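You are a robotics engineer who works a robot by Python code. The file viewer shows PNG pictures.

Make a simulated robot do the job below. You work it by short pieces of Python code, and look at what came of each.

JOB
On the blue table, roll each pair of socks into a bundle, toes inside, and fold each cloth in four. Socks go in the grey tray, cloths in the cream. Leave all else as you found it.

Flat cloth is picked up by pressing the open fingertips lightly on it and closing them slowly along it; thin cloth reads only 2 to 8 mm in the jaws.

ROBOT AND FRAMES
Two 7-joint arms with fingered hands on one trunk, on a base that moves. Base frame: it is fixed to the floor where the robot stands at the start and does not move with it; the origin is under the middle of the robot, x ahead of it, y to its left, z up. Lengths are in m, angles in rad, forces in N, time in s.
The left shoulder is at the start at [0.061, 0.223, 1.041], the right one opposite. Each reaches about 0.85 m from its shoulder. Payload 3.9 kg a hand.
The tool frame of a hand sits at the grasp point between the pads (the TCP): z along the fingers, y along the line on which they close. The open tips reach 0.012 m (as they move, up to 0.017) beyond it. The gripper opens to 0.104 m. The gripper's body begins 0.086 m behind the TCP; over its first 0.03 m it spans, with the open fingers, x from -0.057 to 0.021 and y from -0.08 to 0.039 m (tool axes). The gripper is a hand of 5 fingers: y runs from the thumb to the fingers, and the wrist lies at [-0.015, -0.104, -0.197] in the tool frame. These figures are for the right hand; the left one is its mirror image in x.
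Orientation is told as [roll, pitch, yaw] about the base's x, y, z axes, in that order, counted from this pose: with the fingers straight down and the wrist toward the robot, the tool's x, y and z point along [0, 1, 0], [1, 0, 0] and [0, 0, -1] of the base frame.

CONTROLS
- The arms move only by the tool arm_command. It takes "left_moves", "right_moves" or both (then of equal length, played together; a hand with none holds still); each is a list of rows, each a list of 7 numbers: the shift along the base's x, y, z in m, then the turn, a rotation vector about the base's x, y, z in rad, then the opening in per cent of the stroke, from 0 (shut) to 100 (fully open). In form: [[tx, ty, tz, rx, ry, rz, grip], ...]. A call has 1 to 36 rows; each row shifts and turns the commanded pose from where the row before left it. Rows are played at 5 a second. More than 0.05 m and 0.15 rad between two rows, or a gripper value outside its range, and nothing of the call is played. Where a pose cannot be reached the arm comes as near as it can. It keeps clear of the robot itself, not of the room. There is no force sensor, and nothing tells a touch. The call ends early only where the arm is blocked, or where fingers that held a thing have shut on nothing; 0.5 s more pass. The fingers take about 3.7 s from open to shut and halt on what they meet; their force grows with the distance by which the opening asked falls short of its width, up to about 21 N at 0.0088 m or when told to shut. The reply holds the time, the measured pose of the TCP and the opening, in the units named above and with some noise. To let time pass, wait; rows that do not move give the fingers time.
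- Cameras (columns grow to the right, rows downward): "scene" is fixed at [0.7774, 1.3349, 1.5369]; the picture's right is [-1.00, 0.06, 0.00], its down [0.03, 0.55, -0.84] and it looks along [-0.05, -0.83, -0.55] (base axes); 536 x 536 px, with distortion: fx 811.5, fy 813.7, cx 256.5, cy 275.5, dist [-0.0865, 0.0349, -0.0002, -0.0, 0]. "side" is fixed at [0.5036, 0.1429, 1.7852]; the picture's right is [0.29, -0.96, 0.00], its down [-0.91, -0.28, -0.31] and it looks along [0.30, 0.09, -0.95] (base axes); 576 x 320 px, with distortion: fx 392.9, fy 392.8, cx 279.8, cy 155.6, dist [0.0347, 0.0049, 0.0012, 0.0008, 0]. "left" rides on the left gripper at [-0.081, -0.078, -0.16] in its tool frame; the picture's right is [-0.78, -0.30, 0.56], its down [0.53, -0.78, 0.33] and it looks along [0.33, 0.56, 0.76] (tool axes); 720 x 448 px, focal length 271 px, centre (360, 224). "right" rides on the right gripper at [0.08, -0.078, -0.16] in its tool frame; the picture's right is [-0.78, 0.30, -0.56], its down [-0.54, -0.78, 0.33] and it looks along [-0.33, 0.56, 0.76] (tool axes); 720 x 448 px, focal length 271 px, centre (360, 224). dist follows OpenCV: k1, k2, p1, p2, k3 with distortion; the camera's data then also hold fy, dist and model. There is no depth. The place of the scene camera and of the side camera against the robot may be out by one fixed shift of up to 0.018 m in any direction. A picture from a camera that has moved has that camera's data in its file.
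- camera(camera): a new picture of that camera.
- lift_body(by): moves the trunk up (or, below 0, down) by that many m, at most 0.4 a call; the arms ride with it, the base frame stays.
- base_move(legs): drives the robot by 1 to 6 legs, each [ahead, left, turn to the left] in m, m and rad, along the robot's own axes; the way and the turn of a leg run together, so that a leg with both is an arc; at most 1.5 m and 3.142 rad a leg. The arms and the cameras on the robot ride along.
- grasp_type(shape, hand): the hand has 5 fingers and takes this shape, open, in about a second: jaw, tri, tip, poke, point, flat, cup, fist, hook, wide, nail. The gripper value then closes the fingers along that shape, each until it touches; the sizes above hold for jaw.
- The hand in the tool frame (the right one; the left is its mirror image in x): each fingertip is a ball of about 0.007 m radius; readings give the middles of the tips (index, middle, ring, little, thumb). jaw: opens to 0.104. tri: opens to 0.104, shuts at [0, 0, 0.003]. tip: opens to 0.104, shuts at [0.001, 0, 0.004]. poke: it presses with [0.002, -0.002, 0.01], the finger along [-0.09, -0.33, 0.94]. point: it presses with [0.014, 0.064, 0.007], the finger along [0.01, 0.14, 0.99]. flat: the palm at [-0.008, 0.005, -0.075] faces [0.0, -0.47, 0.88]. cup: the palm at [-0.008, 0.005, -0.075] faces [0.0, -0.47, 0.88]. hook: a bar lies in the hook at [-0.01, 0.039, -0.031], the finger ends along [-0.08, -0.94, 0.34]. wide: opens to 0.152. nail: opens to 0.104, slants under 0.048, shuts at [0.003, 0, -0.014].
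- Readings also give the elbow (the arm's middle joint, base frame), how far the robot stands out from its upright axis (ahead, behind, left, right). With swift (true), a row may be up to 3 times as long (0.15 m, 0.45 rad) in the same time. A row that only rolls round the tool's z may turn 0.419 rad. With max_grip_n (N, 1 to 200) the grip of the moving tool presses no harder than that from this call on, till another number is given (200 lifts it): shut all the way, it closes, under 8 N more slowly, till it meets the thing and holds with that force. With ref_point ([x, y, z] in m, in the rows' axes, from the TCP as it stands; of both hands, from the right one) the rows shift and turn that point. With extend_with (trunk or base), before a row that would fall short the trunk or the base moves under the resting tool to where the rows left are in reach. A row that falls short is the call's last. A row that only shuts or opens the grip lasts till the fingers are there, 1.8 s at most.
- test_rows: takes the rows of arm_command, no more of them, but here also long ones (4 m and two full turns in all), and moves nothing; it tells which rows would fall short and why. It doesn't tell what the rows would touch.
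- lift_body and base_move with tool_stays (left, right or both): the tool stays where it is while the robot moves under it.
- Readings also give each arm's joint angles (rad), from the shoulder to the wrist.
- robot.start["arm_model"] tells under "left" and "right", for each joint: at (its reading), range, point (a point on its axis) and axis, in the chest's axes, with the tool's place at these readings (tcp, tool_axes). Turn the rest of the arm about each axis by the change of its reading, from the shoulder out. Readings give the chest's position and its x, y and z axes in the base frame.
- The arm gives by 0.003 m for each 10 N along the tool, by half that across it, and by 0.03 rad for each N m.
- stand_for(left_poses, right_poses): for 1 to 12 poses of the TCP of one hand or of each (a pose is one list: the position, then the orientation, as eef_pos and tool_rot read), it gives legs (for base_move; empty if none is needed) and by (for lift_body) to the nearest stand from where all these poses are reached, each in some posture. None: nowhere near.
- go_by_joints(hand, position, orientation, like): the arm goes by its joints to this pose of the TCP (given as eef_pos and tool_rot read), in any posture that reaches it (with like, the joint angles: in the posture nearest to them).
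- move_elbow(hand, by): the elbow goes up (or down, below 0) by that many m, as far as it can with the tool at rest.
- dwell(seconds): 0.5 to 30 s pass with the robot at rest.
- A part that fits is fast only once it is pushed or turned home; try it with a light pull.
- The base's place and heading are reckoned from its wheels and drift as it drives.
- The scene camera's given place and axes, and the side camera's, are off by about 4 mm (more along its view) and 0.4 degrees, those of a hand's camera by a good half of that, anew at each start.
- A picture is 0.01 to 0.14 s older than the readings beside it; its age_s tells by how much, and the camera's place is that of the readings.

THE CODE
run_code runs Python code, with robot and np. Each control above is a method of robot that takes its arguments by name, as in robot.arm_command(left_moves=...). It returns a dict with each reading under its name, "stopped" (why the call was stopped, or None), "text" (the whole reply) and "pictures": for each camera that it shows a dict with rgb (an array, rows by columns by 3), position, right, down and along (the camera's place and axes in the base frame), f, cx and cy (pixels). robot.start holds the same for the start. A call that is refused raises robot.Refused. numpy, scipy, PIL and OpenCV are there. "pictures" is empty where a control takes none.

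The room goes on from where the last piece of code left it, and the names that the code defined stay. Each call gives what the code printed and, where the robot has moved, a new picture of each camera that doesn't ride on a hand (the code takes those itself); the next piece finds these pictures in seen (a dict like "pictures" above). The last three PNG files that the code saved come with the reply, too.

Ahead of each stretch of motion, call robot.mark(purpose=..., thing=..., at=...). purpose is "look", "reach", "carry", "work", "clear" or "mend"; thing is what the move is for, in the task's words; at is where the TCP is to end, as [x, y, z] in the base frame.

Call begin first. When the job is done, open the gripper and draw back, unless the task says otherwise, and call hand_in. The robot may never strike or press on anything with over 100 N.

Request:
begin()

```text
The code runs in /workdir/runs/start0.
time: 0.0
left_eef_pos: [0.4631, 0.3158, 0.9681]
left_tool_rot: [-0.002, 0.0, 0.002]
left_width: 0.1037
left_shape: jaw
left_fingertips: [[-0.0061, 0.0579, 0.0031], [0.0104, 0.0592, 0.0042], [0.0276, 0.0604, -0.0007], [0.0431, 0.0571, -0.0187], [0.0002, -0.0598, 0.0018]]
left_joint angles: [1.339, 1.187, -0.611, 2.142, 1.253, -1.695, 0.757]
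left_elbow: [0.19, 0.522, 1.002]
right_eef_pos: [0.5781, -0.1122, 0.9824]
right_tool_rot: [-0.002, 0.0, 0.002]
right_width: 0.1037
right_shape: jaw
right_fingertips: [[0.007, 0.0575, 0.0032], [-0.0105, 0.0589, 0.0039], [-0.0275, 0.0598, -0.0005], [-0.0436, 0.0576, -0.0191], [-0.0002, -0.0588, 0.0025]]
right_joint angles: [1.731, 0.525, -1.093, 1.712, -2.122, 1.731, -2.142]
right_elbow: [0.354, -0.372, 1.045]
trunk travel left (down, up): [-0.167, 0.225]
robot x, y, heading: [-0.0002, -0.0008, 0.007]
stands out: [0.65, 0.43, 0.6, 0.45]
chest position: [0.0242, 0.0011, 1.0476]
chest axes: [[0.9834, -0.0002, -0.1814], [0.0, 1.0, -0.001], [0.1814, 0.001, 0.9834]]
at 0 s; pictures: scene, side
```

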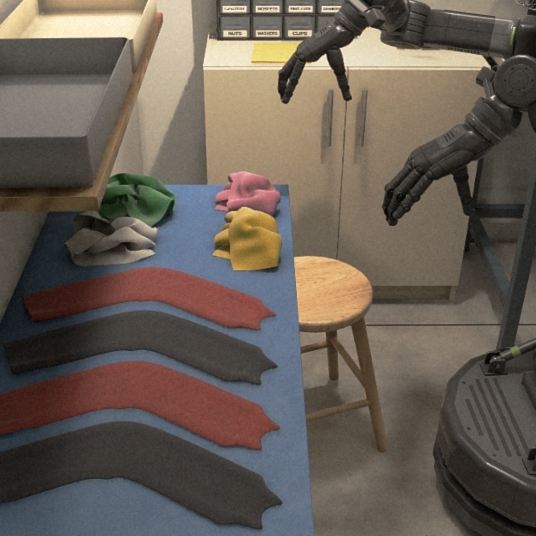

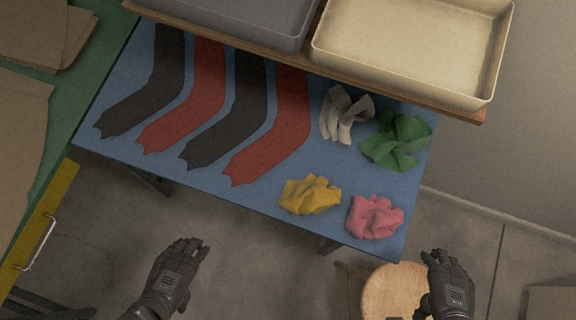

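```python
import numpy as np, cv2, json
from PIL import Image
print(robot.start.keys())
for k,v in robot.start.items():
    if k not in('pictures','text'): print(k, v)
P=robot.start['pictures']
for n,p in P.items():
    print(n,{k:v for k,v in p.items() if k!='rgb'})
    im=Image.fromarray(p['rgb']); im.resize((im.width*3,im.height*3) if n=='side' else (im.width*2,im.height*2),Image.LANCZOS).save(f'{n}_big.png')
print([m for m in dir(robot) if not m.startswith('_')])
```

```text
dict_keys(['stopped', 'text', 'time', 'left_eef_pos', 'left_tool_rot', 'left_width', 'left_shape', 'left_fingertips', 'left_joint angles', 'left_elbow', 'right_eef_pos', 'right_tool_rot', 'right_width', 'right_shape', 'right_fingertips', 'right_joint angles', 'right_elbow', 'trunk travel left (down, up)', 'robot x, y, heading', 'stands out', 'chest position', 'chest axes', 'pictures', 'arm_model'])
stopped None
time 0.0
left_eef_pos [0.4631, 0.3158, 0.9681]
left_tool_rot [-0.002, 0.0, 0.002]
left_width 0.1037
left_shape jaw
left_fingertips [[-0.0061, 0.0579, 0.0031], [0.0104, 0.0592, 0.0042], [0.0276, 0.0604, -0.0007], [0.0431, 0.0571, -0.0187], [0.0002, -0.0598, 0.0018]]
left_joint angles [1.339, 1.187, -0.611, 2.142, 1.253, -1.695, 0.757]
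left_elbow [0.19, 0.522, 1.002]
right_eef_pos [0.5781, -0.1122, 0.9824]
right_tool_rot [-0.002, 0.0, 0.002]
right_width 0.1037
right_shape jaw
right_fingertips [[0.007, 0.0575, 0.0032], [-0.0105, 0.0589, 0.0039], [-0.0275, 0.0598, -0.0005], [-0.0436, 0.0576, -0.0191], [-0.0002, -0.0588, 0.0025]]
right_joint angles [1.731, 0.525, -1.093, 1.712, -2.122, 1.731, -2.142]
right_elbow [0.354, -0.372, 1.045]
trunk travel left (down, up) [-0.167, 0.225]
robot x, y, heading [-0.0002, -0.0008, 0.007]
stands out [0.65, 0.43, 0.6, 0.45]
chest position [0.0242, 0.0011, 1.0476]
chest axes [[0.9834, -0.0002, -0.1814], [0.0, 1.0, -0.001], [0.1814, 0.001, 0.9834]]
arm_model {'left': {'at': [1.33797, 1.1863, -0.61017, 2.141, 1.25297, -1.69506, 0.75835], 'range': [[-1.15192, 2.96706], [-0.40143, 2.56563], [-2.56563, 2.56563], [0.03491, 2.51327], [-2.86234, 2.86234], [-2.00713, 2.00713], [-3.00197, 3.00197]], 'point': [[0.0378, 0.1525, 0.0005], [0.0377, 0.222, 0.0006], [0.0736, 0.3131, -0.0078], [0.1714, 0.5214, -0.0137], [0.2235, 0.4687, 0.0516], [0.3049, 0.3285, 0.1781], [0.3455, 0.3286, 0.1409]], 'axis': [[0.0002, -1.0, -0.001], [0.2288, -0.0009, 0.9735], [-0.3649, -0.9272, 0.0849], [0.6085, -0.3065, -0.732], [-0.3962, 0.6819, -0.6149], [-0.463, -0.7267, -0.5075], [-0.7376, -0.0016, 0.6752]], 'slides': [False, False, False, False, False, False, False], 'tcp': [0.4437, 0.3138, 0.0032], 'tool_axes': [[-0.0019, 1.0, 0.0003], [0.9832, 0.0018, 0.1827], [0.1827, 0.0007, -0.9832]]}, 'right': {'at': [1.73154, 0.52517, -1.0931, 1.71217, -2.12249, 1.73137, -2.14204], 'range': [[-1.15192, 2.96706], [-0.40143, 2.56563], [-2.56563, 2.56563], [0.03491, 2.51327], [-2.86234, 2.86234], [-2.00713, 2.00713], [-3.00197, 3.00197]], 'point': [[0.0378, -0.1546, 0.0002], [0.0378, -0.2241, 0.0001], [0.1217, -0.2734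, 0.0139], [0.3248, -0.373, 0.0564], [0.3661, -0.3003, 0.1092], [0.4156, -0.1295, 0.2124], [0.4562, -0.1294, 0.1752]], 'axis': [[0.0002, -1.0, -0.001], [0.1621, 0.001, -0.9868], [0.8539, -0.5014, 0.1397], [-0.3713, -0.3987, 0.8386], [0.2407, 0.8309, 0.5016], [-0.5691, 0.5395, -0.6205], [0.7376, 0.0015, -0.6752]], 'slides': [False, False, False, False, False, False, False], 'tcp': [0.5543, -0.1142, 0.0375], 'tool_axes': [[-0.0021, 1.0, -0.0001], [0.9832, 0.0021, 0.1828], [0.1828, 0.0003, -0.9832]]}}
scene {'position': array([0.7774, 1.3349, 1.5369]), 'right': array([-0.9981,  0.0621,  0.    ]), 'down': array([ 0.034 ,  0.5476, -0.8361]), 'along': array([-0.0519, -0.8345, -0.5486]), 'f': 811.5, 'cx': 256.5, 'cy': 275.5, 'fy': 813.7, 'dist': array([-0.0865,  0.0349, -0.0002, -0.    ,  0.    ]), 'model': 'radial', 'age_s': 0.103}
right {'position': array([ 0.5006, -0.0311,  1.1427]), 'right': array([ 0.2986, -0.7744,  0.5579]), 'down': array([-0.776 , -0.5373, -0.3305]), 'along': array([ 0.5557, -0.3342, -0.7613]), 'f': 271.3, 'cx': 360.0, 'cy': 224.0, 'age_s': 0.043}
left {'position': array([0.3856, 0.2358, 1.1283]), 'right': array([-0.2951, -0.7776, -0.5552]), 'down': array([-0.7782,  0.5327, -0.3325]), 'along': array([ 0.5543,  0.3339, -0.7624]), 'f': 271.3, 'cx': 360.0, 'cy': 224.0, 'age_s': 0.023}
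side {'position': array([0.5036, 0.1429, 1.7852]), 'right': array([ 0.2936, -0.9559,  0.    ]), 'down': array([-0.9087, -0.2791, -0.3105]), 'along': array([ 0.2968,  0.0912, -0.9506]), 'f': 392.9, 'cx': 279.8, 'cy': 155.6, 'fy': 392.8, 'dist': array([0.0347, 0.0049, 0.0012, 0.0008, 0.    ]), 'model': 'radial', 'age_s': 0.077}
['Refused', 'start']
at 0 s; pictures: right_big.png, left_big.png, side_big.png
```

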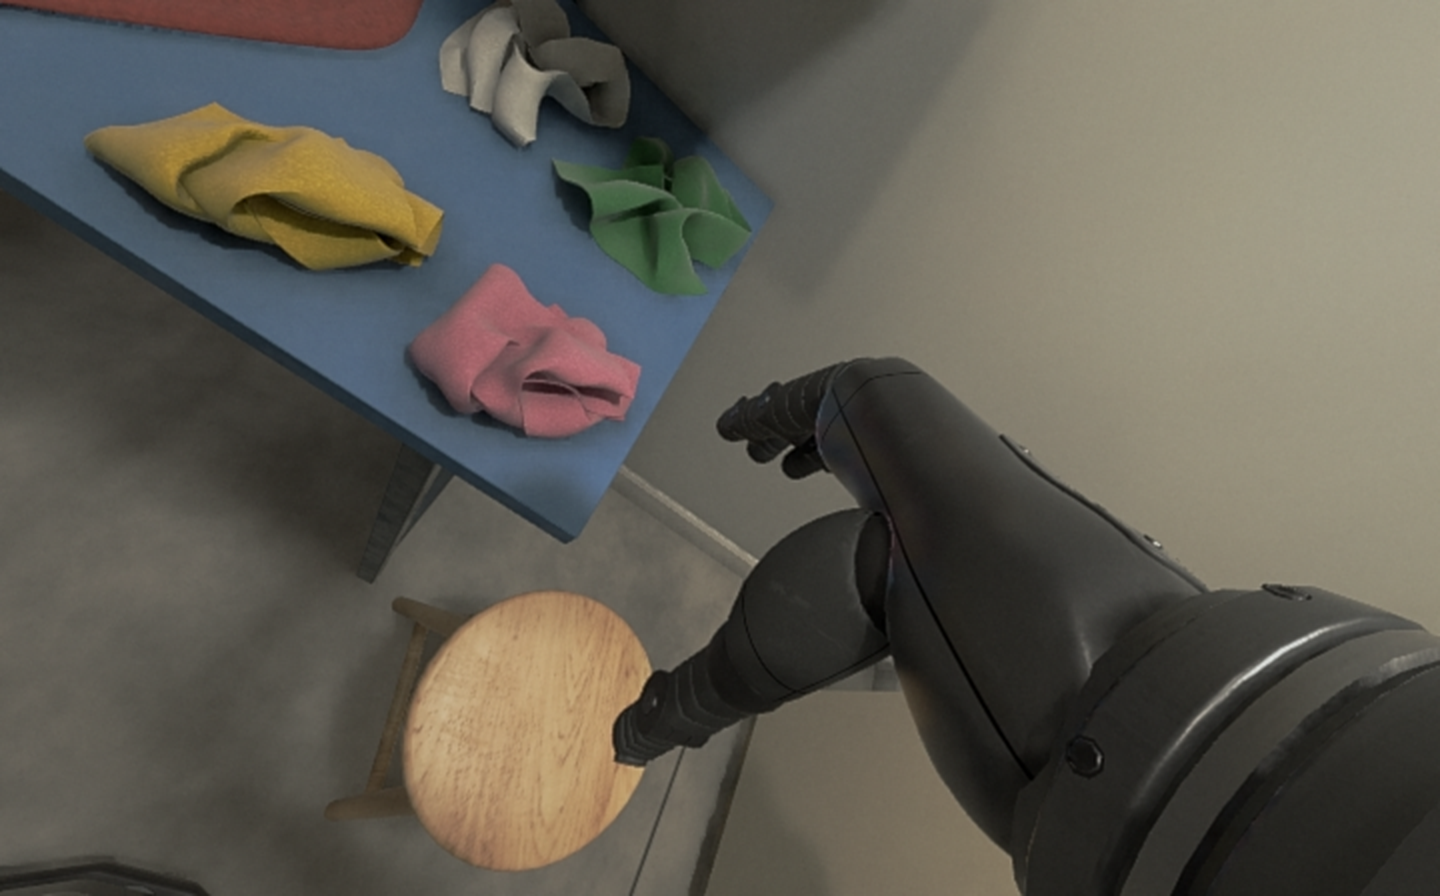

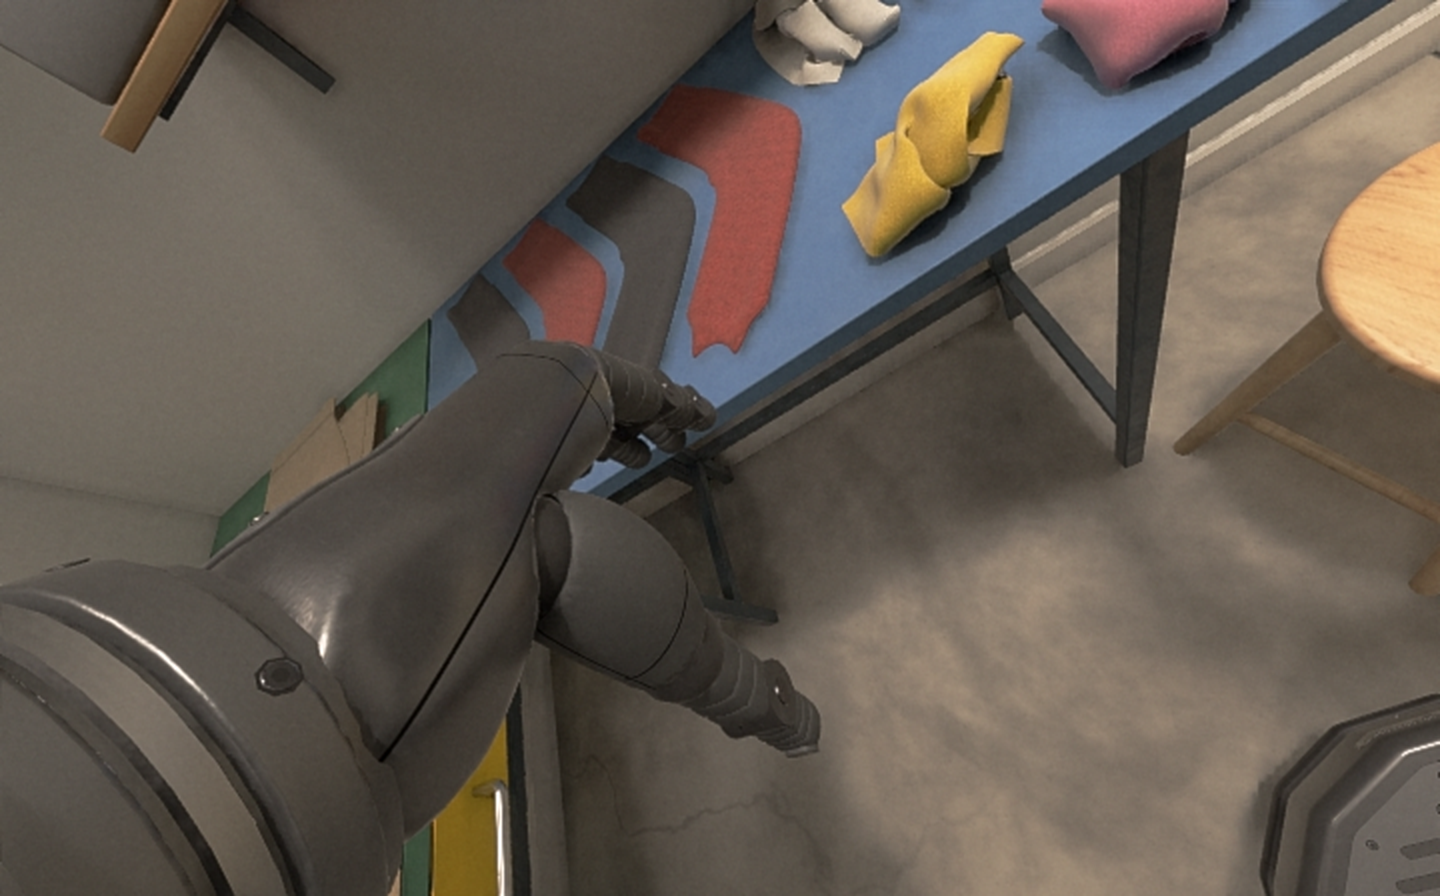

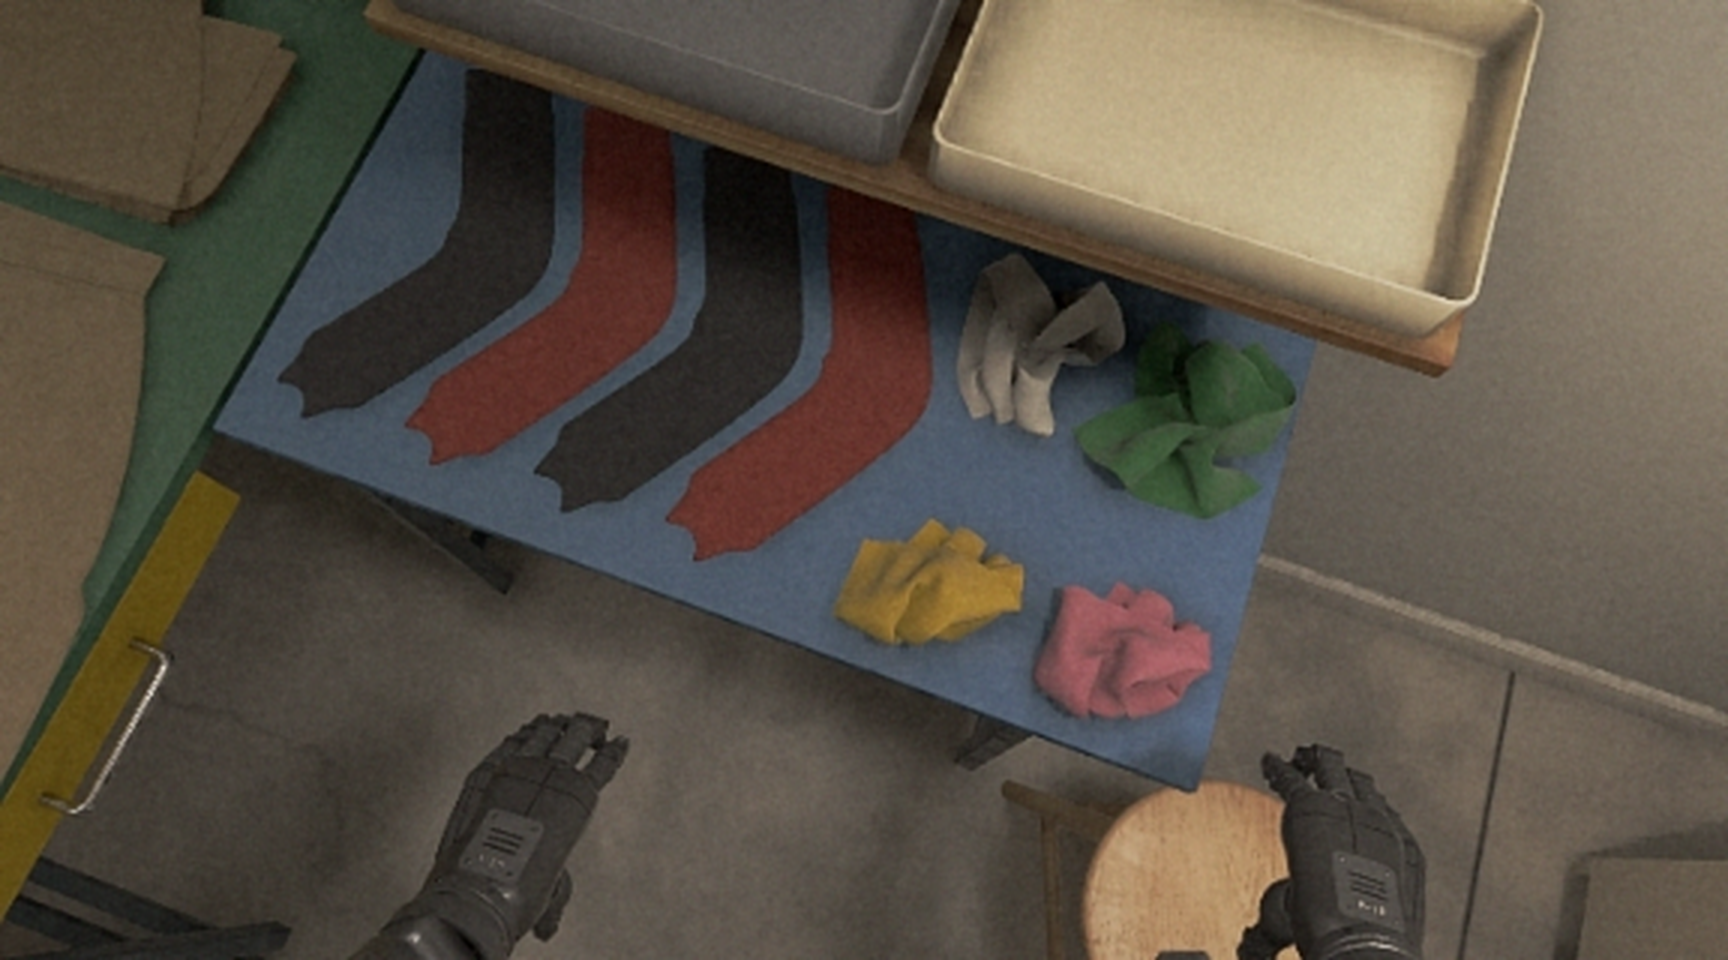

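View /workdir/runs/start0/scene_big.png

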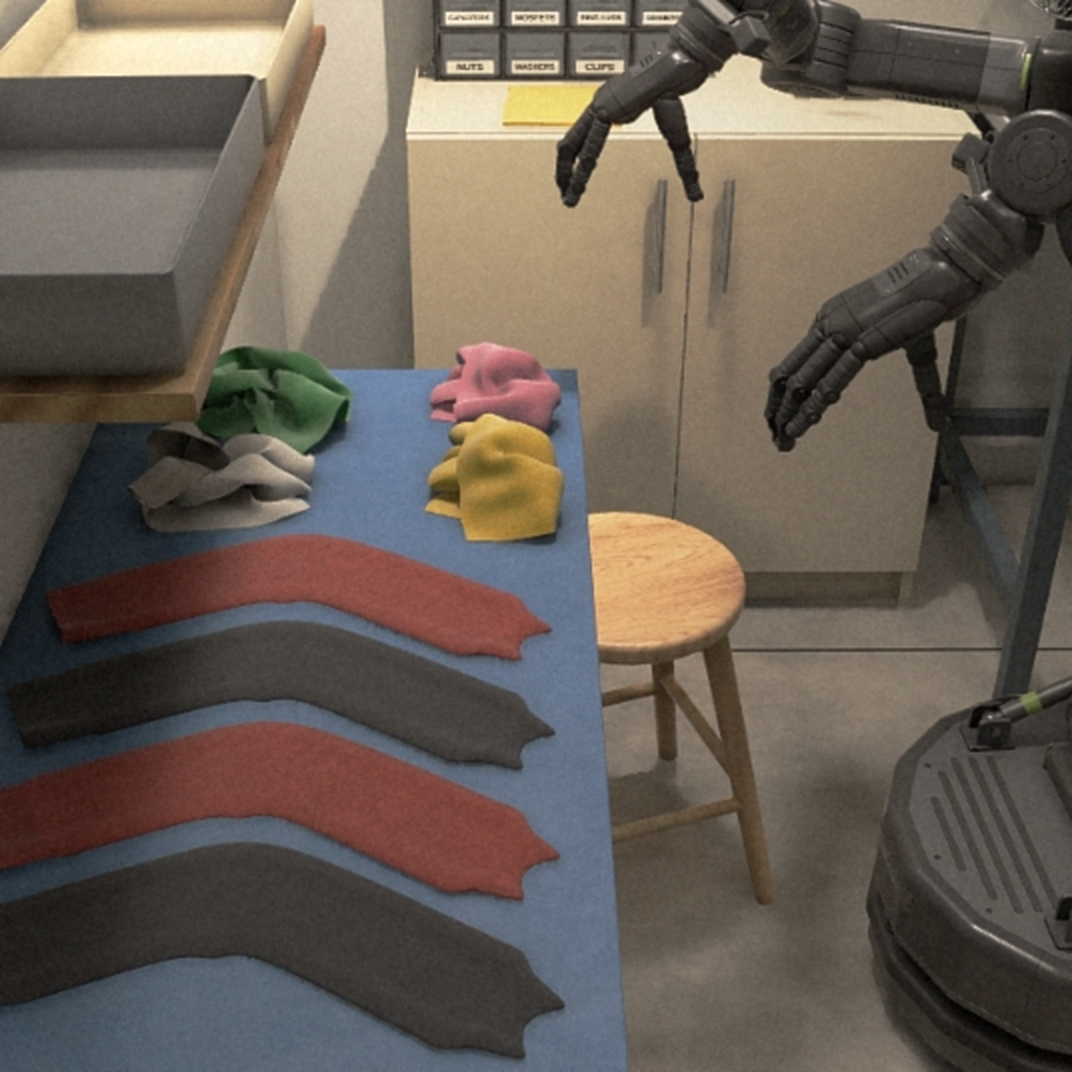

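```python
def ray(p,u,v):
    K=np.array([[p['f'],0,p['cx']],[0,p.get('fy',p['f']),p['cy']],[0,0,1.]])
    d=np.array(p.get('dist',np.zeros(5)),float)
    n=cv2.undistortPoints(np.array([[[u,v]]],float),K,d)[0,0]
    r=n[0]*np.array(p['right'])+n[1]*np.array(p['down'])+np.array(p['along'])
    return np.array(p['position'],float), r/np.linalg.norm(r)
def onz(p,u,v,z):
    o,r=ray(p,u,v); return o+r*(z-o[2])/r[2]
def proj(p,X):
    X=np.atleast_2d(np.array(X,float))-np.array(p['position'])
    c=np.stack([X@np.array(p['right']),X@np.array(p['down']),X@np.array(p['along'])],1)
    x=c[:,0]/c[:,2];y=c[:,1]/c[:,2]
    k1,k2,p1,p2,k3=np.array(p.get('dist',np.zeros(5)),float)
    r2=x*x+y*y; f=1+k1*r2+k2*r2**2+k3*r2**3
    xd=x*f+2*p1*x*y+p2*(r2+2*x*x); yd=y*f+p1*(r2+2*y*y)+2*p2*x*y
    uv=np.stack([p['f']*xd+p['cx'],p.get('fy',p['f'])*yd+p['cy']],1)
    uv[c[:,2]<=0.01]=-1e4
    return uv
def tri(*obs):
    A=np.zeros((3,3));b=np.zeros(3);R=[]
    for p,u,v in obs:
        o,r=ray(p,u,v);M=np.eye(3)-np.outer(r,r);A+=M;b+=M@o;R.append((o,M))
    X=np.linalg.solve(A,b)
    return X.round(4),[round(float(np.linalg.norm(M@(X-o))),4) for o,M in R]
np.set_printoptions(precision=4,suppress=True)
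S=lambda u,v:(P['scene'],(u+.5)/2-.5,(v+.5)/2-.5)
D=lambda u,v:(P['side'],(u+.5)/3-.5,(v+.5)/3-.5)
L=lambda u,v:(P['left'],(u+.5)/2-.5,(v+.5)/2-.5)
Rr=lambda u,v:(P['right'],(u+.5)/2-.5,(v+.5)/2-.5)
print('table near right corner',tri(S(577,370),D(1198,790),Rr(571,538)), tri(S(577,370),D(1198,790)))
print('red1 toe a',tri(S(551,629),D(698,561),L(737,352)),tri(S(551,629),D(698,561)))
print('red1 toe b',tri(S(520,658),D(667,519),L(697,357)))
print('blk1 toe a',tri(S(554,733),D(566,513)))
print('blk1 toe b',tri(S(520,768),D(534,473)))
print('red2 toe a',tri(S(559,856),D(433,465)))
print('blk2 toe a',tri(S(565,1007),D(306,417)))
print('blk2 toe b',tri(S(523,1057),D(278,379)))
print('shelf left near corner top',tri(S(196,395),D(366,10),L(103,135)))
print('shelf right near corner top',tri(S(325,27),D(1446,366)))
print('grey rim near right',tri(S(256,76),D(890,112)))
print('grey bottom near right',tri(S(263,148),D(885,163)))
```

```text
table near right corner (array([ 0.6276, -0.1105,  0.8002]), [0.0036, 0.0096, 0.0069]) (array([ 0.6296, -0.115 ,  0.7996]), [0.0061, 0.0061])
red1 toe a (array([0.6902, 0.3306, 0.8063]), [0.0043, 0.0044, 0.0016]) (array([0.6901, 0.3292, 0.8048]), [0.0041, 0.0041])
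red1 toe b (array([0.7164, 0.3667, 0.8061]), [0.0041, 0.0048, 0.0008])
blk1 toe a (array([0.6975, 0.4522, 0.8038]), [0.0037, 0.0037])
blk1 toe b (array([0.7234, 0.491 , 0.8062]), [0.003, 0.003])
red2 toe a (array([0.7044, 0.5776, 0.806 ]), [0.0033, 0.0033])
blk2 toe a (array([0.7123, 0.7015, 0.8059]), [0.0042, 0.0042])
blk2 toe b (array([0.7382, 0.7385, 0.8086]), [0.0033, 0.0033])
shelf left near corner top (array([0.9002, 0.5851, 1.151 ]), [0.0067, 0.0066, 0.001])
shelf right near corner top (array([ 0.8588, -0.1112,  1.1479]), [0.0055, 0.0055])
grey rim near right (array([0.8889, 0.2338, 1.2093]), [0.0053, 0.0053])
grey bottom near right (array([0.8881, 0.2346, 1.1586]), [0.0052, 0.0052])
at 0 s; pictures: none, as the robot has not moved
```

```python
def ortho(p,z=0.80,xr=(0.55,1.25),yr=(-0.2,0.95),res=0.001,grid=True):
    # picture: up = +x, left = +y
    xs=np.arange(xr[1],xr[0],-res); ys=np.arange(yr[1],yr[0],-res)
    Y,X=np.meshgrid(ys,xs)
    uv=proj(p,np.stack([X.ravel(),Y.ravel(),np.full(X.size,z)],1)).astype(np.float32)
    im=cv2.remap(p['rgb'],uv[:,0].reshape(X.shape),uv[:,1].reshape(X.shape),cv2.INTER_CUBIC)
    im=np.ascontiguousarray(im)
    if grid:
        ov=im.copy()
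        st=0.05
        for x in np.arange(np.ceil(xr[0]/st)*st,xr[1],st):
            r=int(round((xr[1]-x)/res)); cv2.line(ov,(0,r),(im.shape[1],r),(255,255,255),1)
        for y in np.arange(np.ceil(yr[0]/st)*st,yr[1],st):
            c=int(round((yr[1]-y)/res)); cv2.line(ov,(c,0),(c,im.shape[0]),(255,255,255),1)
        im=cv2.addWeighted(im,0.8,ov,0.2,0)
        for x in np.arange(np.ceil(xr[0]/st)*st,xr[1],st):
            r=int(round((xr[1]-x)/res)); cv2.putText(im,f'{x:.2f}',(2,r-2),0,0.4,(255,255,0),1)
        for y in np.arange(np.ceil(yr[0]/st)*st,yr[1],st):
            c=int(round((yr[1]-y)/res)); cv2.putText(im,f'{y:.2f}',(c-14,12),0,0.38,(255,255,0),1)
    return im
def gam(im,g=0.7): return (255*(im/255.)**g).astype(np.uint8)
def save(im,n): Image.fromarray(im).save(n)
save(gam(ortho(P['side'])),'o_side.png'); save(gam(ortho(P['scene'])),'o_scene.png')
# fingertips overlay
from scipy.spatial.transform import Rotation as Rot
R0=np.array([[0,1,0],[1,0,0],[0,0,-1.]]).T
def Rtool(rpy): return Rot.from_euler('xyz',rpy).as_matrix()@R0
st=robot.start
for cam in('scene','side'):
  for h in('left','right'):
    T=np.array(st[h+'_fingertips'])@Rtool(st[h+'_tool_rot']).T+st[h+'_eef_pos']
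    print(cam,h,(proj(P[cam],T)*(2 if cam=='scene' else 3)+(.5 if cam=='scene' else 1)).round(0).tolist())
```

```text
scene left [[777.0, 425.0], [779.0, 438.0], [783.0, 444.0], [795.0, 432.0], [936.0, 423.0]]
scene right [[569.0, 202.0], [566.0, 195.0], [563.0, 185.0], [564.0, 160.0], [691.0, 195.0]]
side left [[612.0, 752.0], [590.0, 743.0], [566.0, 733.0], [536.0, 729.0], [538.0, 930.0]]
side right [[1259.0, 771.0], [1286.0, 777.0], [1315.0, 783.0], [1351.0, 793.0], [1238.0, 958.0]]
at 0 s; pictures: o_side.png, o_scene.png
```

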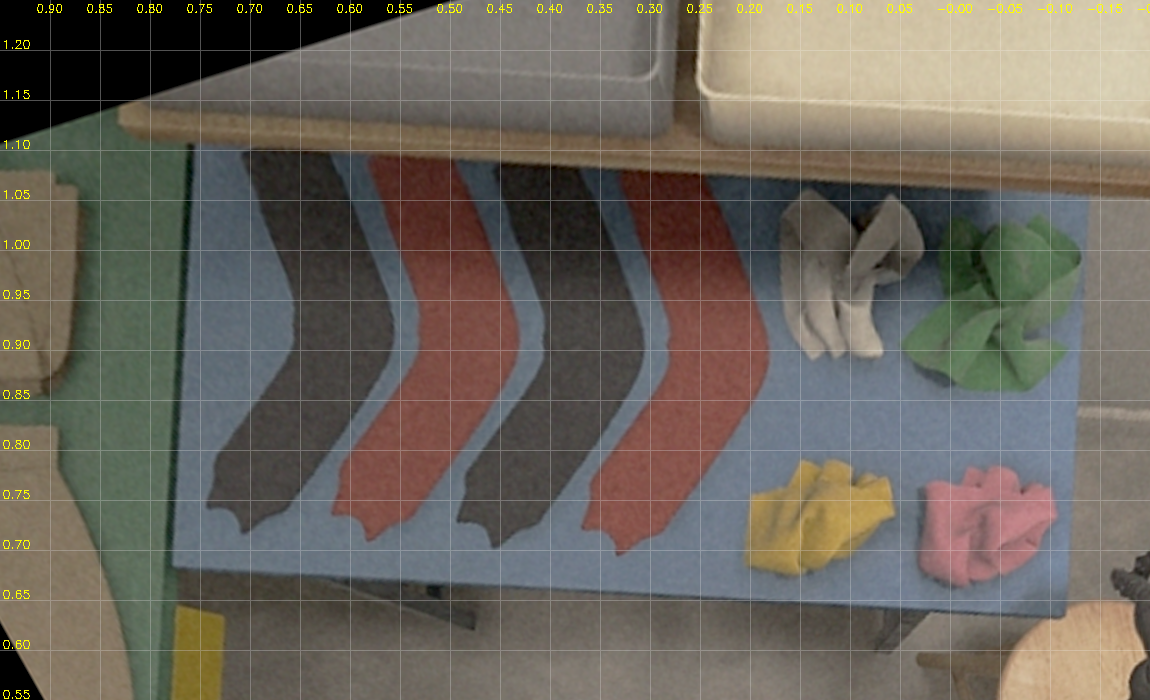

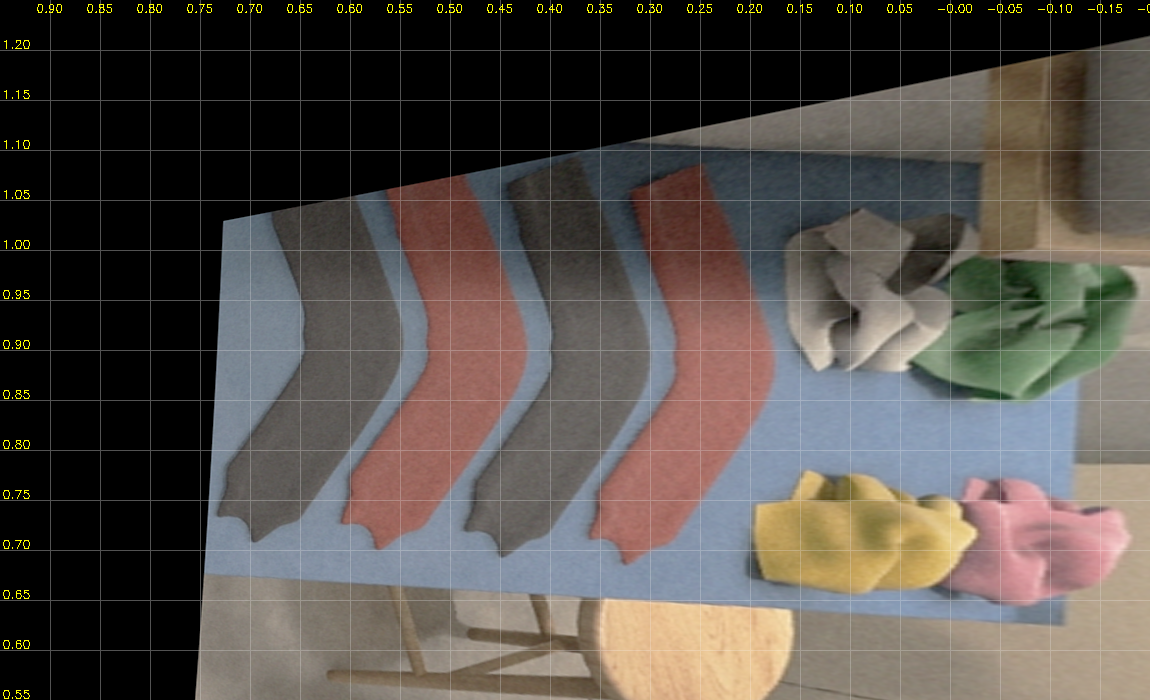

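```python
print('stool foot',onz(*S(766,902),0.0),onz(*S(667,757),0.0), onz(*L(1180,452),0),onz(*Rr(327,812),0),onz(*Rr(396,603),0))
for z in(0.40,0.45,0.5): print('seat',z,onz(*S(745,580),z),onz(*D(1085,905),z),onz(*Rr(403,760),z),onz(*L(1320,270),z))
for z in(0.05,0.15,0.25): print('base front',z,onz(*S(868,900),z),onz(*S(905,765),z),onz(*L(1262,850),z))
print('table leg foot',onz(*L(1130,463),0),onz(*Rr(367,580),0),onz(*L(735,617),0),onz(*L(775,615),0))
print('yellow drawer handle', tri(D(168,655),L(497,790)))
print('yellow corner', tri(D(238,497),L(505,725)))
for z in(0.7,0.8,0.85,0.9): print('green edge',z,onz(*D(420,50),z),onz(*D(0,790),z),onz(*L(428,322),z),onz(*L(428,412),z),onz(*L(405,890),z))
print('bracket',tri(L(165,118),L(165,118)) if 0 else '', onz(*L(165,118),1.12), onz(*L(235,10),1.12))
for (u,v) in [(935,130),(1475,297),(1543,12),(985,0)]: print('cream rim',onz(*D(u,v),1.21))
for (u,v) in [(890,112),(945,0),(470,0)]: print('grey rim',onz(*D(u,v),1.21))
for (u,v) in [(256,76),(172,272),(0,272),(0,80)]: print('grey rim scene',onz(*S(u,v),1.21))
```

```text
stool foot [ 0.3546 -0.1521  0.    ] [ 0.4434 -0.4484  0.    ] [ 0.6592 -0.0577  0.    ] [ 0.3518 -0.1403  0.    ] [ 0.6507 -0.0542  0.    ]
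seat 0.4 [ 0.386  -0.3121  0.4   ] [ 0.5333 -0.128   0.4   ] [ 0.4631 -0.1413  0.4   ] [ 0.6641 -0.167   0.4   ]
seat 0.45 [ 0.4032 -0.2397  0.45  ] [ 0.5322 -0.1182  0.45  ] [ 0.4656 -0.1339  0.45  ] [ 0.645  -0.1394  0.45  ]
seat 0.5 [ 0.4204 -0.1673  0.5   ] [ 0.5311 -0.1085  0.5   ] [ 0.4681 -0.1264  0.5   ] [ 0.6258 -0.1117  0.5   ]
base front 0.05 [ 0.2384 -0.098   0.05  ] [ 0.1237 -0.3508  0.05  ] [0.1675 0.2027 0.05  ]
base front 0.15 [ 0.2746 -0.0016  0.15  ] [ 0.1676 -0.2374  0.15  ] [0.1877 0.2058 0.15  ]
base front 0.25 [0.3109 0.0948 0.25  ] [ 0.2116 -0.124   0.25  ] [0.208  0.2088 0.25  ]
table leg foot [0.6802 0.0095 0.    ] [0.6648 0.0069 0.    ] [0.7761 0.849  0.    ] [0.7361 0.7499 0.    ]
yellow drawer handle (array([0.4885, 0.764 , 0.7301]), [0.0037, 0.0037])
yellow corner (array([0.6126, 0.8379, 0.6443]), [0.0442, 0.0442])
green edge 0.7 [1.1652 0.8241 0.7   ] [0.3447 0.862  0.7   ] [1.3795 0.9343 0.7   ] [1.1297 0.9328 0.7   ] [0.4415 0.9713 0.7   ]
green edge 0.8 [1.1042 0.7613 0.8   ] [0.3594 0.7957 0.8   ] [1.1475 0.7713 0.8   ] [0.956  0.7701 0.8   ] [0.4285 0.7996 0.8   ]
green edge 0.85 [1.0737 0.7299 0.85  ] [0.3667 0.7626 0.85  ] [1.0314 0.6897 0.85  ] [0.8691 0.6887 0.85  ] [0.4219 0.7137 0.85  ]
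green edge 0.9 [1.0432 0.6986 0.9   ] [0.374  0.7295 0.9   ] [0.9154 0.6082 0.9   ] [0.7822 0.6073 0.9   ] [0.4154 0.6279 0.9   ]
bracket  [-0.9094 -0.5483  1.12  ] [-3.5112 -1.3775  1.12  ]
cream rim [0.8909 0.206  1.21  ]
cream rim [ 0.8741 -0.0966  1.21  ]
cream rim [ 1.0663 -0.1072  1.21  ]
cream rim [0.9841 0.2019 1.21  ]
grey rim [0.8948 0.2337 1.21  ]
grey rim [0.9773 0.2243 1.21  ]
grey rim [0.8949 0.4898 1.21  ]
grey rim scene [0.8833 0.2463 1.21  ]
grey rim scene [0.9016 0.5727 1.21  ]
grey rim scene [0.9892 0.5656 1.21  ]
grey rim scene [1.0568 0.2382 1.21  ]
at 0 s; pictures: none, as the robot has not moved
```

```python
from scipy.optimize import least_squares
AM=robot.start['arm_model']
def fk_chest(h,q):
    m=AM[h]; R=np.eye(3); t=np.zeros(3); pts=[]
    for i in range(7):
        p=np.array(m['point'][i]); a=np.array(m['axis'][i]); a=a/np.linalg.norm(a)
        pts.append(R@p+t)
        Ri=Rot.from_rotvec(a*(q[i]-m['at'][i])).as_matrix()
        t=t+R@(p-Ri@p); R=R@Ri
    return R@np.array(m['tcp'])+t, R@np.array(m['tool_axes']).T, np.array(pts)
def chest_of(st): return np.array(st['chest position']), np.array(st['chest axes']).T
def fk(h,q,ch):
    c,C=ch; p,R,pts=fk_chest(h,q); return C@p+c, C@R, pts@C.T+c
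def chest_at(x,y,hd,dz=0):
    c,C=chest_of(robot.start); Rz=Rot.from_euler('z',hd).as_matrix()
    return Rz@(c+[0,0,dz])+[x,y,0], Rz@C
def ik(h,pos,R,ch,q0=None,w=0.002):
    m=AM[h]; lo,hi=np.array(m['range']).T
    q0=np.array(m['at'] if q0 is None else q0); q0=np.clip(q0,lo+1e-3,hi-1e-3)
    def f(q):
        p,Rr_,_=fk(h,q,ch)
        return np.r_[p-pos,0.3*Rot.from_matrix(Rr_@R.T).as_rotvec(),w*(q-q0)]
    r=least_squares(f,q0,bounds=(lo,hi),max_nfev=60)
    return r.x,np.linalg.norm(r.fun[:6])
for h in('left','right'):
    p,R,pts=fk(h,st[h+'_joint angles'],chest_of(st)); print(h,p,pts)
    # zero pose
    print('zero',fk_chest(h,np.zeros(7))[2], fk_chest(h,np.zeros(7))[0])
for name,lp,rp in [('blk',[[0.755,0.69,0.815,0,0,-0.63],[0.745,0.445,0.815,0,0,-0.63],[0.75,0.57,0.92,0,0,-0.63]],[[1.04,0.64,0.815,0,0,0.5],[1.03,0.39,0.815,0,0,0.5]]),
   ('red',[[0.75,0.57,0.815,0,0,-0.63],[0.735,0.32,0.815,0,0,-0.63]],[[1.035,0.52,0.815,0,0,0.4],[1.02,0.27,0.815,0,0,0.4]])]:
    try: print(name,robot.stand_for(left_poses=lp,right_poses=rp)['text'])
    except Exception as e: print(name,e)
```

```text
left [0.4609 0.3149 0.9701] [[0.0615 0.1536 1.0411]
 [0.0614 0.2231 1.0411]
 [0.0951 0.3142 1.0263]
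 [0.1901 0.5225 1.0027]
 [0.2532 0.4698 1.0575]
 [0.356  0.3296 1.1672]
 [0.3893 0.3297 1.1233]]
zero [[ 0.0378  0.1525  0.0005]
 [ 0.0378  0.222   0.0007]
 [ 0.0379  0.222  -0.0976]
 [ 0.0585  0.2223 -0.3269]
 [ 0.0387  0.2224 -0.4237]
 [ 0.0392  0.2226 -0.6293]
 [ 0.0393  0.2226 -0.6844]] [ 0.0043  0.2078 -0.8498]
right [ 0.576  -0.113   0.9838] [[ 0.0614 -0.1535  1.0411]
 [ 0.0614 -0.223   1.0411]
 [ 0.1464 -0.2723  1.0394]
 [ 0.3539 -0.3719  1.0444]
 [ 0.4041 -0.2991  1.0887]
 [ 0.4715 -0.1282  1.181 ]
 [ 0.5047 -0.1281  1.137 ]]
zero [[ 0.0378 -0.1546  0.0002]
 [ 0.0378 -0.2241  0.0001]
 [ 0.0381 -0.224  -0.0981]
 [ 0.0585 -0.2238 -0.3274]
 [ 0.0387 -0.2236 -0.4243]
 [ 0.0391 -0.2234 -0.6299]
 [ 0.0392 -0.2233 -0.6849]] [ 0.0042 -0.2082 -0.8504]
blk legs: [[0.45, 0.45, 0.0], [0.0, 0.0, 0.262]]
by: 0.0
red legs: [[0.375, 0.375, 0.0], [0.0, 0.0, 0.262]]
by: -0.1
at 0 s; pictures: scene, side
```

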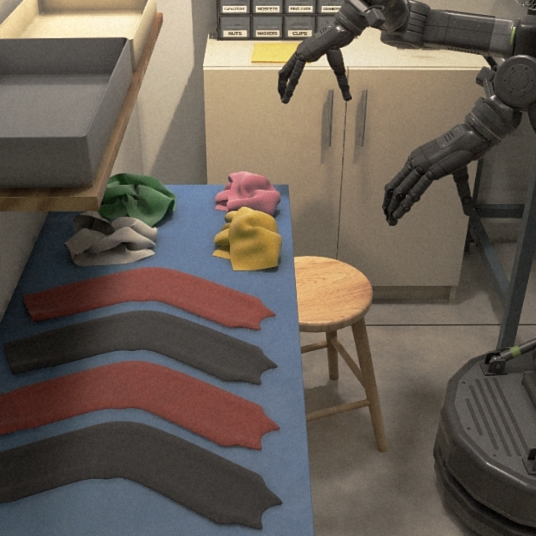

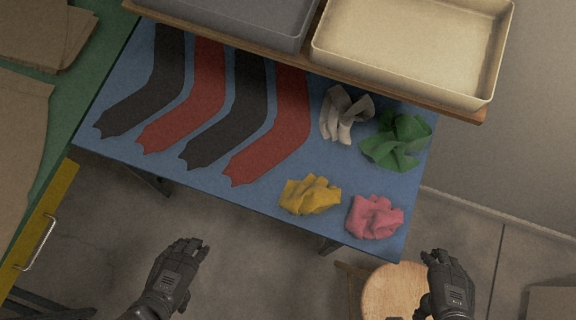

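```python
ims=[gam(ortho(P[c],z=0.17,xr=(-0.3,0.9),yr=(-0.6,1.0),res=0.0025)) for c in('scene','left','right')]
ims.append(gam(ortho(P['left'],z=0.0,xr=(-0.0,1.2),yr=(-0.4,1.2),res=0.0025)))
save(np.vstack([np.hstack(ims[:2]),np.hstack(ims[2:])]),'floor.png')
```

```text
at 0 s; pictures: floor.png
```

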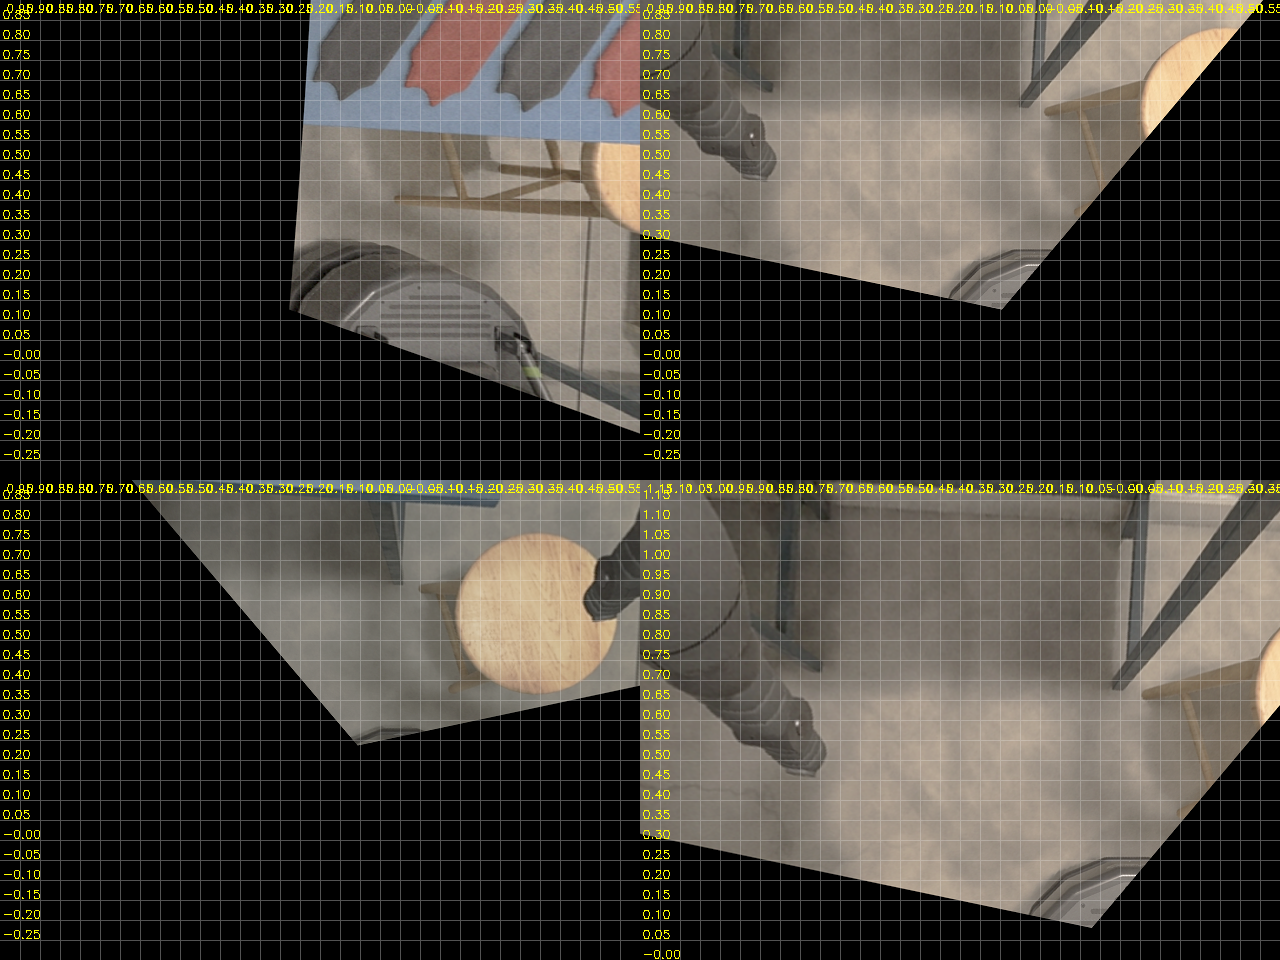

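```python
from scipy.spatial.transform import Slerp
from scipy.interpolate import PchipInterpolator
ST=dict(robot.start)
CMD={h:[np.array(ST[h+'_eef_pos']),Rtool([0,0,0]),100.0] for h in('left','right')}
def RT(roll=0,pitch=0,yaw=0): return Rtool([roll,pitch,yaw])
def rpy_of(R): return Rot.from_matrix(R@R0.T).as_euler('xyz')
def upd(r):
    for k,v in r.items():
        if k not in('pictures',): ST[k]=v
def resync(hs=('left','right')):
    for h in hs:
        CMD[h][0]=np.array(ST[h+'_eef_pos']); CMD[h][1]=Rtool(ST[h+'_tool_rot'])
def brief(hs=('left','right')):
    for h in hs:
        e=np.array(ST[h+'_eef_pos'])-CMD[h][0]
        er=Rot.from_matrix(Rtool(ST[h+'_tool_rot'])@CMD[h][1].T).as_rotvec()
        print(h[0],ST[h+'_eef_pos'],ST[h+'_tool_rot'],'w',ST[h+'_width'],'err mm',(e*1000).round(1),'er',er.round(3),'q',ST[h+'_joint angles'],'elb',ST[h+'_elbow'])
    print('t',ST['time'],'stopped',ST['stopped'],'chest',ST['chest position'])
def seg(a,b,n):
    # n poses from a (excluded) to b
    out=[];rv=Rot.from_matrix(b[1]@a[1].T).as_rotvec()
    for i in range(1,n+1):
        t=i/n
        out.append([a[0]+(b[0]-a[0])*t,Rot.from_rotvec(rv*t).as_matrix()@a[1],a[2]+(b[2]-a[2])*t])
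    return out
def nrows(a,b,v=0.04,w=0.13):
    return int(max(1,np.ceil(np.linalg.norm(b[0]-a[0])/v-1e-6),np.ceil(np.linalg.norm(Rot.from_matrix(b[1]@a[1].T).as_rotvec())/w-1e-6)))
def plan(wps,v=0.04,w=0.13,start=None):
    # wps: list of dicts {'left':(pos,R,grip),'right':..., 'n':rows,'v':..}; None keeps a value
    cur={h:[np.array(x) if i<2 else x for i,x in enumerate((start or CMD)[h])] for h in CMD}
    hs=[h for h in('left','right') if any(h in wp for wp in wps)]
    out={h:[] for h in hs}
    for wp in wps:
        tg={}
        for h in hs:
            t=wp.get(h,(None,None,None))
            tg[h]=[cur[h][0] if t[0] is None else np.array(t[0],float),cur[h][1] if t[1] is None else np.array(t[1]),cur[h][2] if t[2] is None else float(t[2])]
        n=max([nrows(cur[h],tg[h],wp.get('v',v),wp.get('w',w)) for h in hs]+[wp.get('n',1)])
        for h in hs: out[h]+=seg(cur[h],tg[h],n); cur[h]=tg[h]
    return out
def torows(poses,start=None):
    rows={}
    for h,ps in poses.items():
        a=(start or CMD)[h]; rr=[]
        for b in ps:
            rr.append([*map(float,b[0]-a[0]),*map(float,Rot.from_matrix(b[1]@a[1].T).as_rotvec()),float(np.clip(b[2],0,100))]); a=b
        rows[h+'_moves']=rr
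    return rows
def test(poses):
    r=robot.test_rows(**{k:v[:36] for k,v in torows(poses).items()}); print(r['text'][:900]); return r
def play(poses,show=True,**kw):
    N=len(next(iter(poses.values())))
    for i in range(0,N,36):
        part={h:ps[i:i+36] for h,ps in poses.items()}
        r=robot.arm_command(**torows(part),**kw); upd(r)
        for h in part: CMD[h]=[np.array(part[h][-1][0]),np.array(part[h][-1][1]),part[h][-1][2]]
        if r['stopped']:
            print('STOPPED',r['text']); break
    if show: brief(list(poses))
    return r
def cam(n):
    r=robot.camera(camera=n); upd({k:v for k,v in r.items() if k!='stopped'}); return r['pictures'][n]
pl=plan([{'left':([0.44,0.46,1.0],RT(0,-0.35,0.85),100),'right':([0.44,-0.14,0.92],RT(0,-0.3,0.1),100)}])
print(len(pl['left'])); r=test(pl)
```

```text
8
right hand would fall short: row 8 (row 8: joint 4 at its end (1 is at the shoulder); short by 0.003 m and 0.0 rad; the last pose is in reach with the trunk moved by 0.05 m; with extend_with the robot looks for a place from which the rows are in reach)
left fingertips at the last pose, as now bent (base frame): [[0.48, 0.497, 1.019], [0.468, 0.509, 1.018], [0.455, 0.52, 1.022], [0.438, 0.523, 1.039], [0.403, 0.418, 0.979]]
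right fingertips at the last pose, as now bent (base frame): [[0.494, -0.13, 0.935], [0.497, -0.146, 0.935], [0.498, -0.163, 0.939], [0.492, -0.179, 0.956], [0.383, -0.147, 0.902]]
at 0 s; pictures: scene, side
```

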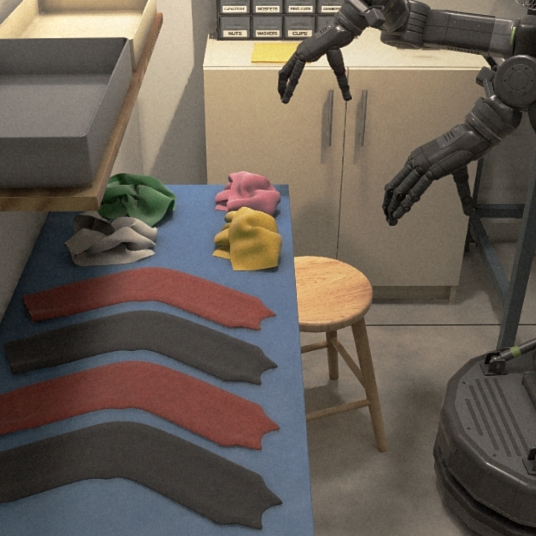

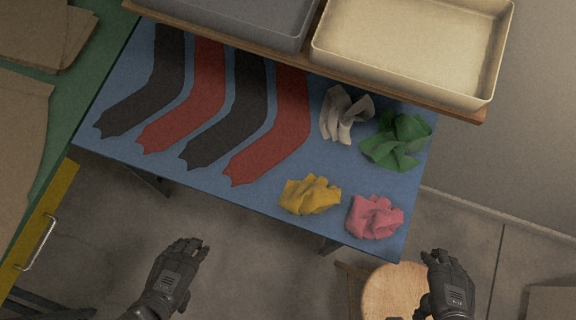

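```python
robot.mark(purpose='look',thing='green bench beside the blue table',at=[0.44,0.46,1.0])
pl=plan([{'left':([0.44,0.46,1.0],RT(0,-0.35,0.85),65),'right':([0.50,-0.13,0.93],RT(0,-0.15,0.05),40)}])
r=play(pl)
print(ST['left_fingertips'],ST['right_fingertips'])
pL=cam('left'); pR=cam('right')
save(gam(np.vstack([pL['rgb'],pR['rgb']])),'h.png')
```

```text
l [0.4394, 0.4587, 1.001] [-0.003, -0.351, 0.854] w 0.0675 err mm [-0.6 -1.3  1. ] er [-0.001 -0.003  0.003] q [1.272, 1.396, -0.614, 2.269, 0.749, -1.929, 1.297] elb [0.129, 0.544, 1.024]
r [0.499, -0.1305, 0.9312] [-0.002, -0.147, 0.051] w 0.0416 err mm [-1.  -0.5  1.2] er [-0.002  0.003  0.001] q [1.581, 0.745, -1.114, 2.206, -2.255, 1.696, -1.937] elb [0.312, -0.432, 1.007]
t 2.9 stopped None chest [0.0235, 0.0009, 1.0476]
[[-0.0052, 0.0408, 0.0043], [0.0108, 0.0416, 0.0042], [0.0273, 0.0426, 0.0007], [0.0424, 0.043, -0.0128], [-0.0008, -0.0419, 0.0032]] [[0.0057, 0.0277, 0.0038], [-0.0107, 0.0278, 0.0038], [-0.0268, 0.0279, 0.0], [-0.0431, 0.031, -0.0129], [0.0003, -0.029, 0.0029]]
at 3 s; pictures: scene, side, h.png
```

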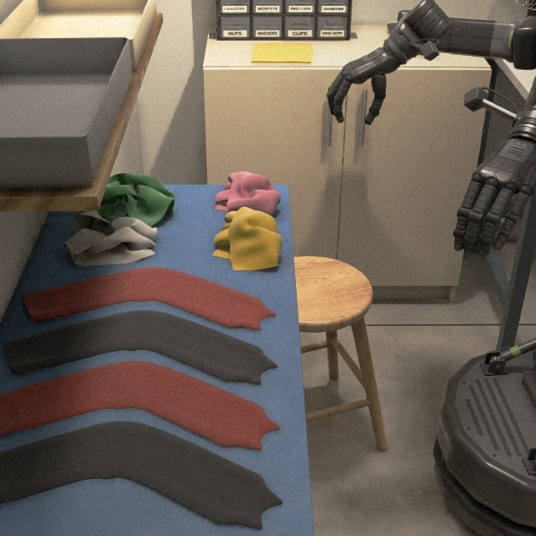

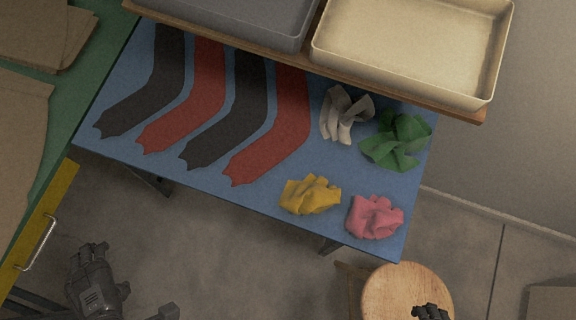

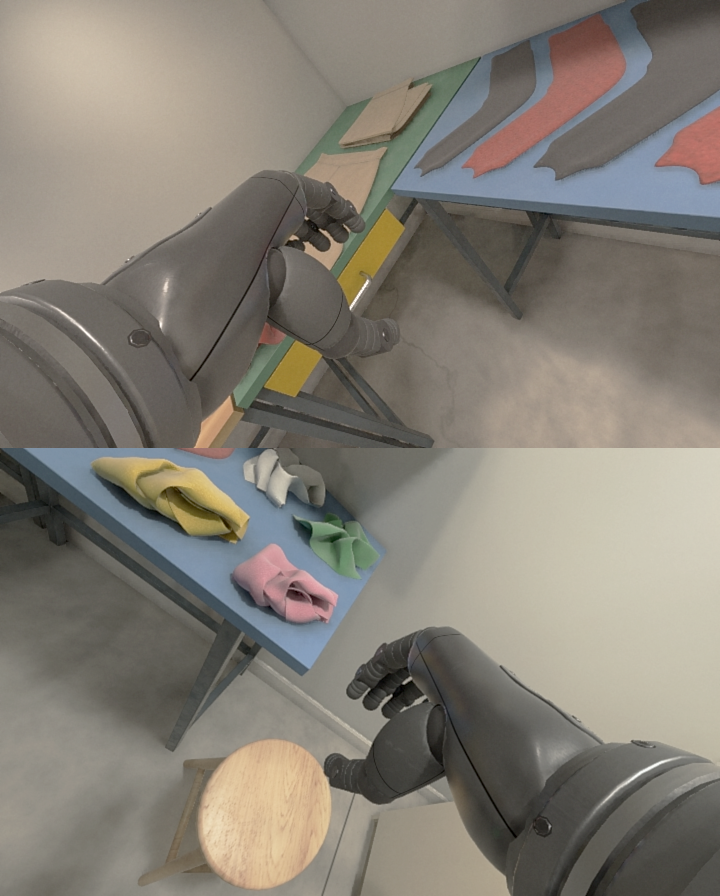

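```python
a=gam(cv2.resize(pL['rgb'][130:448,120:440],None,fx=2.5,fy=2.5,interpolation=cv2.INTER_CUBIC))
b=gam(ortho(pL,0.8,(0.0,1.19),(0.3,1.4),0.0015))
b=cv2.resize(b,(int(b.shape[1]*a.shape[0]/b.shape[0]),a.shape[0]))
save(np.hstack([a,b]),'h.png')
print(onz(pL,270,338,0.8),onz(pL,260,325,0.8),onz(pL,233,397,0.8),onz(pL,346,106,0.8),onz(pL,391,188,0.8))
print('table left near corner',tri((pL,391,188.5),D(215,428)))
```

```text
[0.2716 0.8593 0.8   ] [0.2695 0.9307 0.8   ] [0.1484 0.8507 0.8   ] [1.2081 1.5062 0.8   ] [0.6858 0.7834 0.8   ]
table left near corner (array([0.6826, 0.7748, 0.8036]), [0.0024, 0.0024])
at 3 s; pictures: h.png
```

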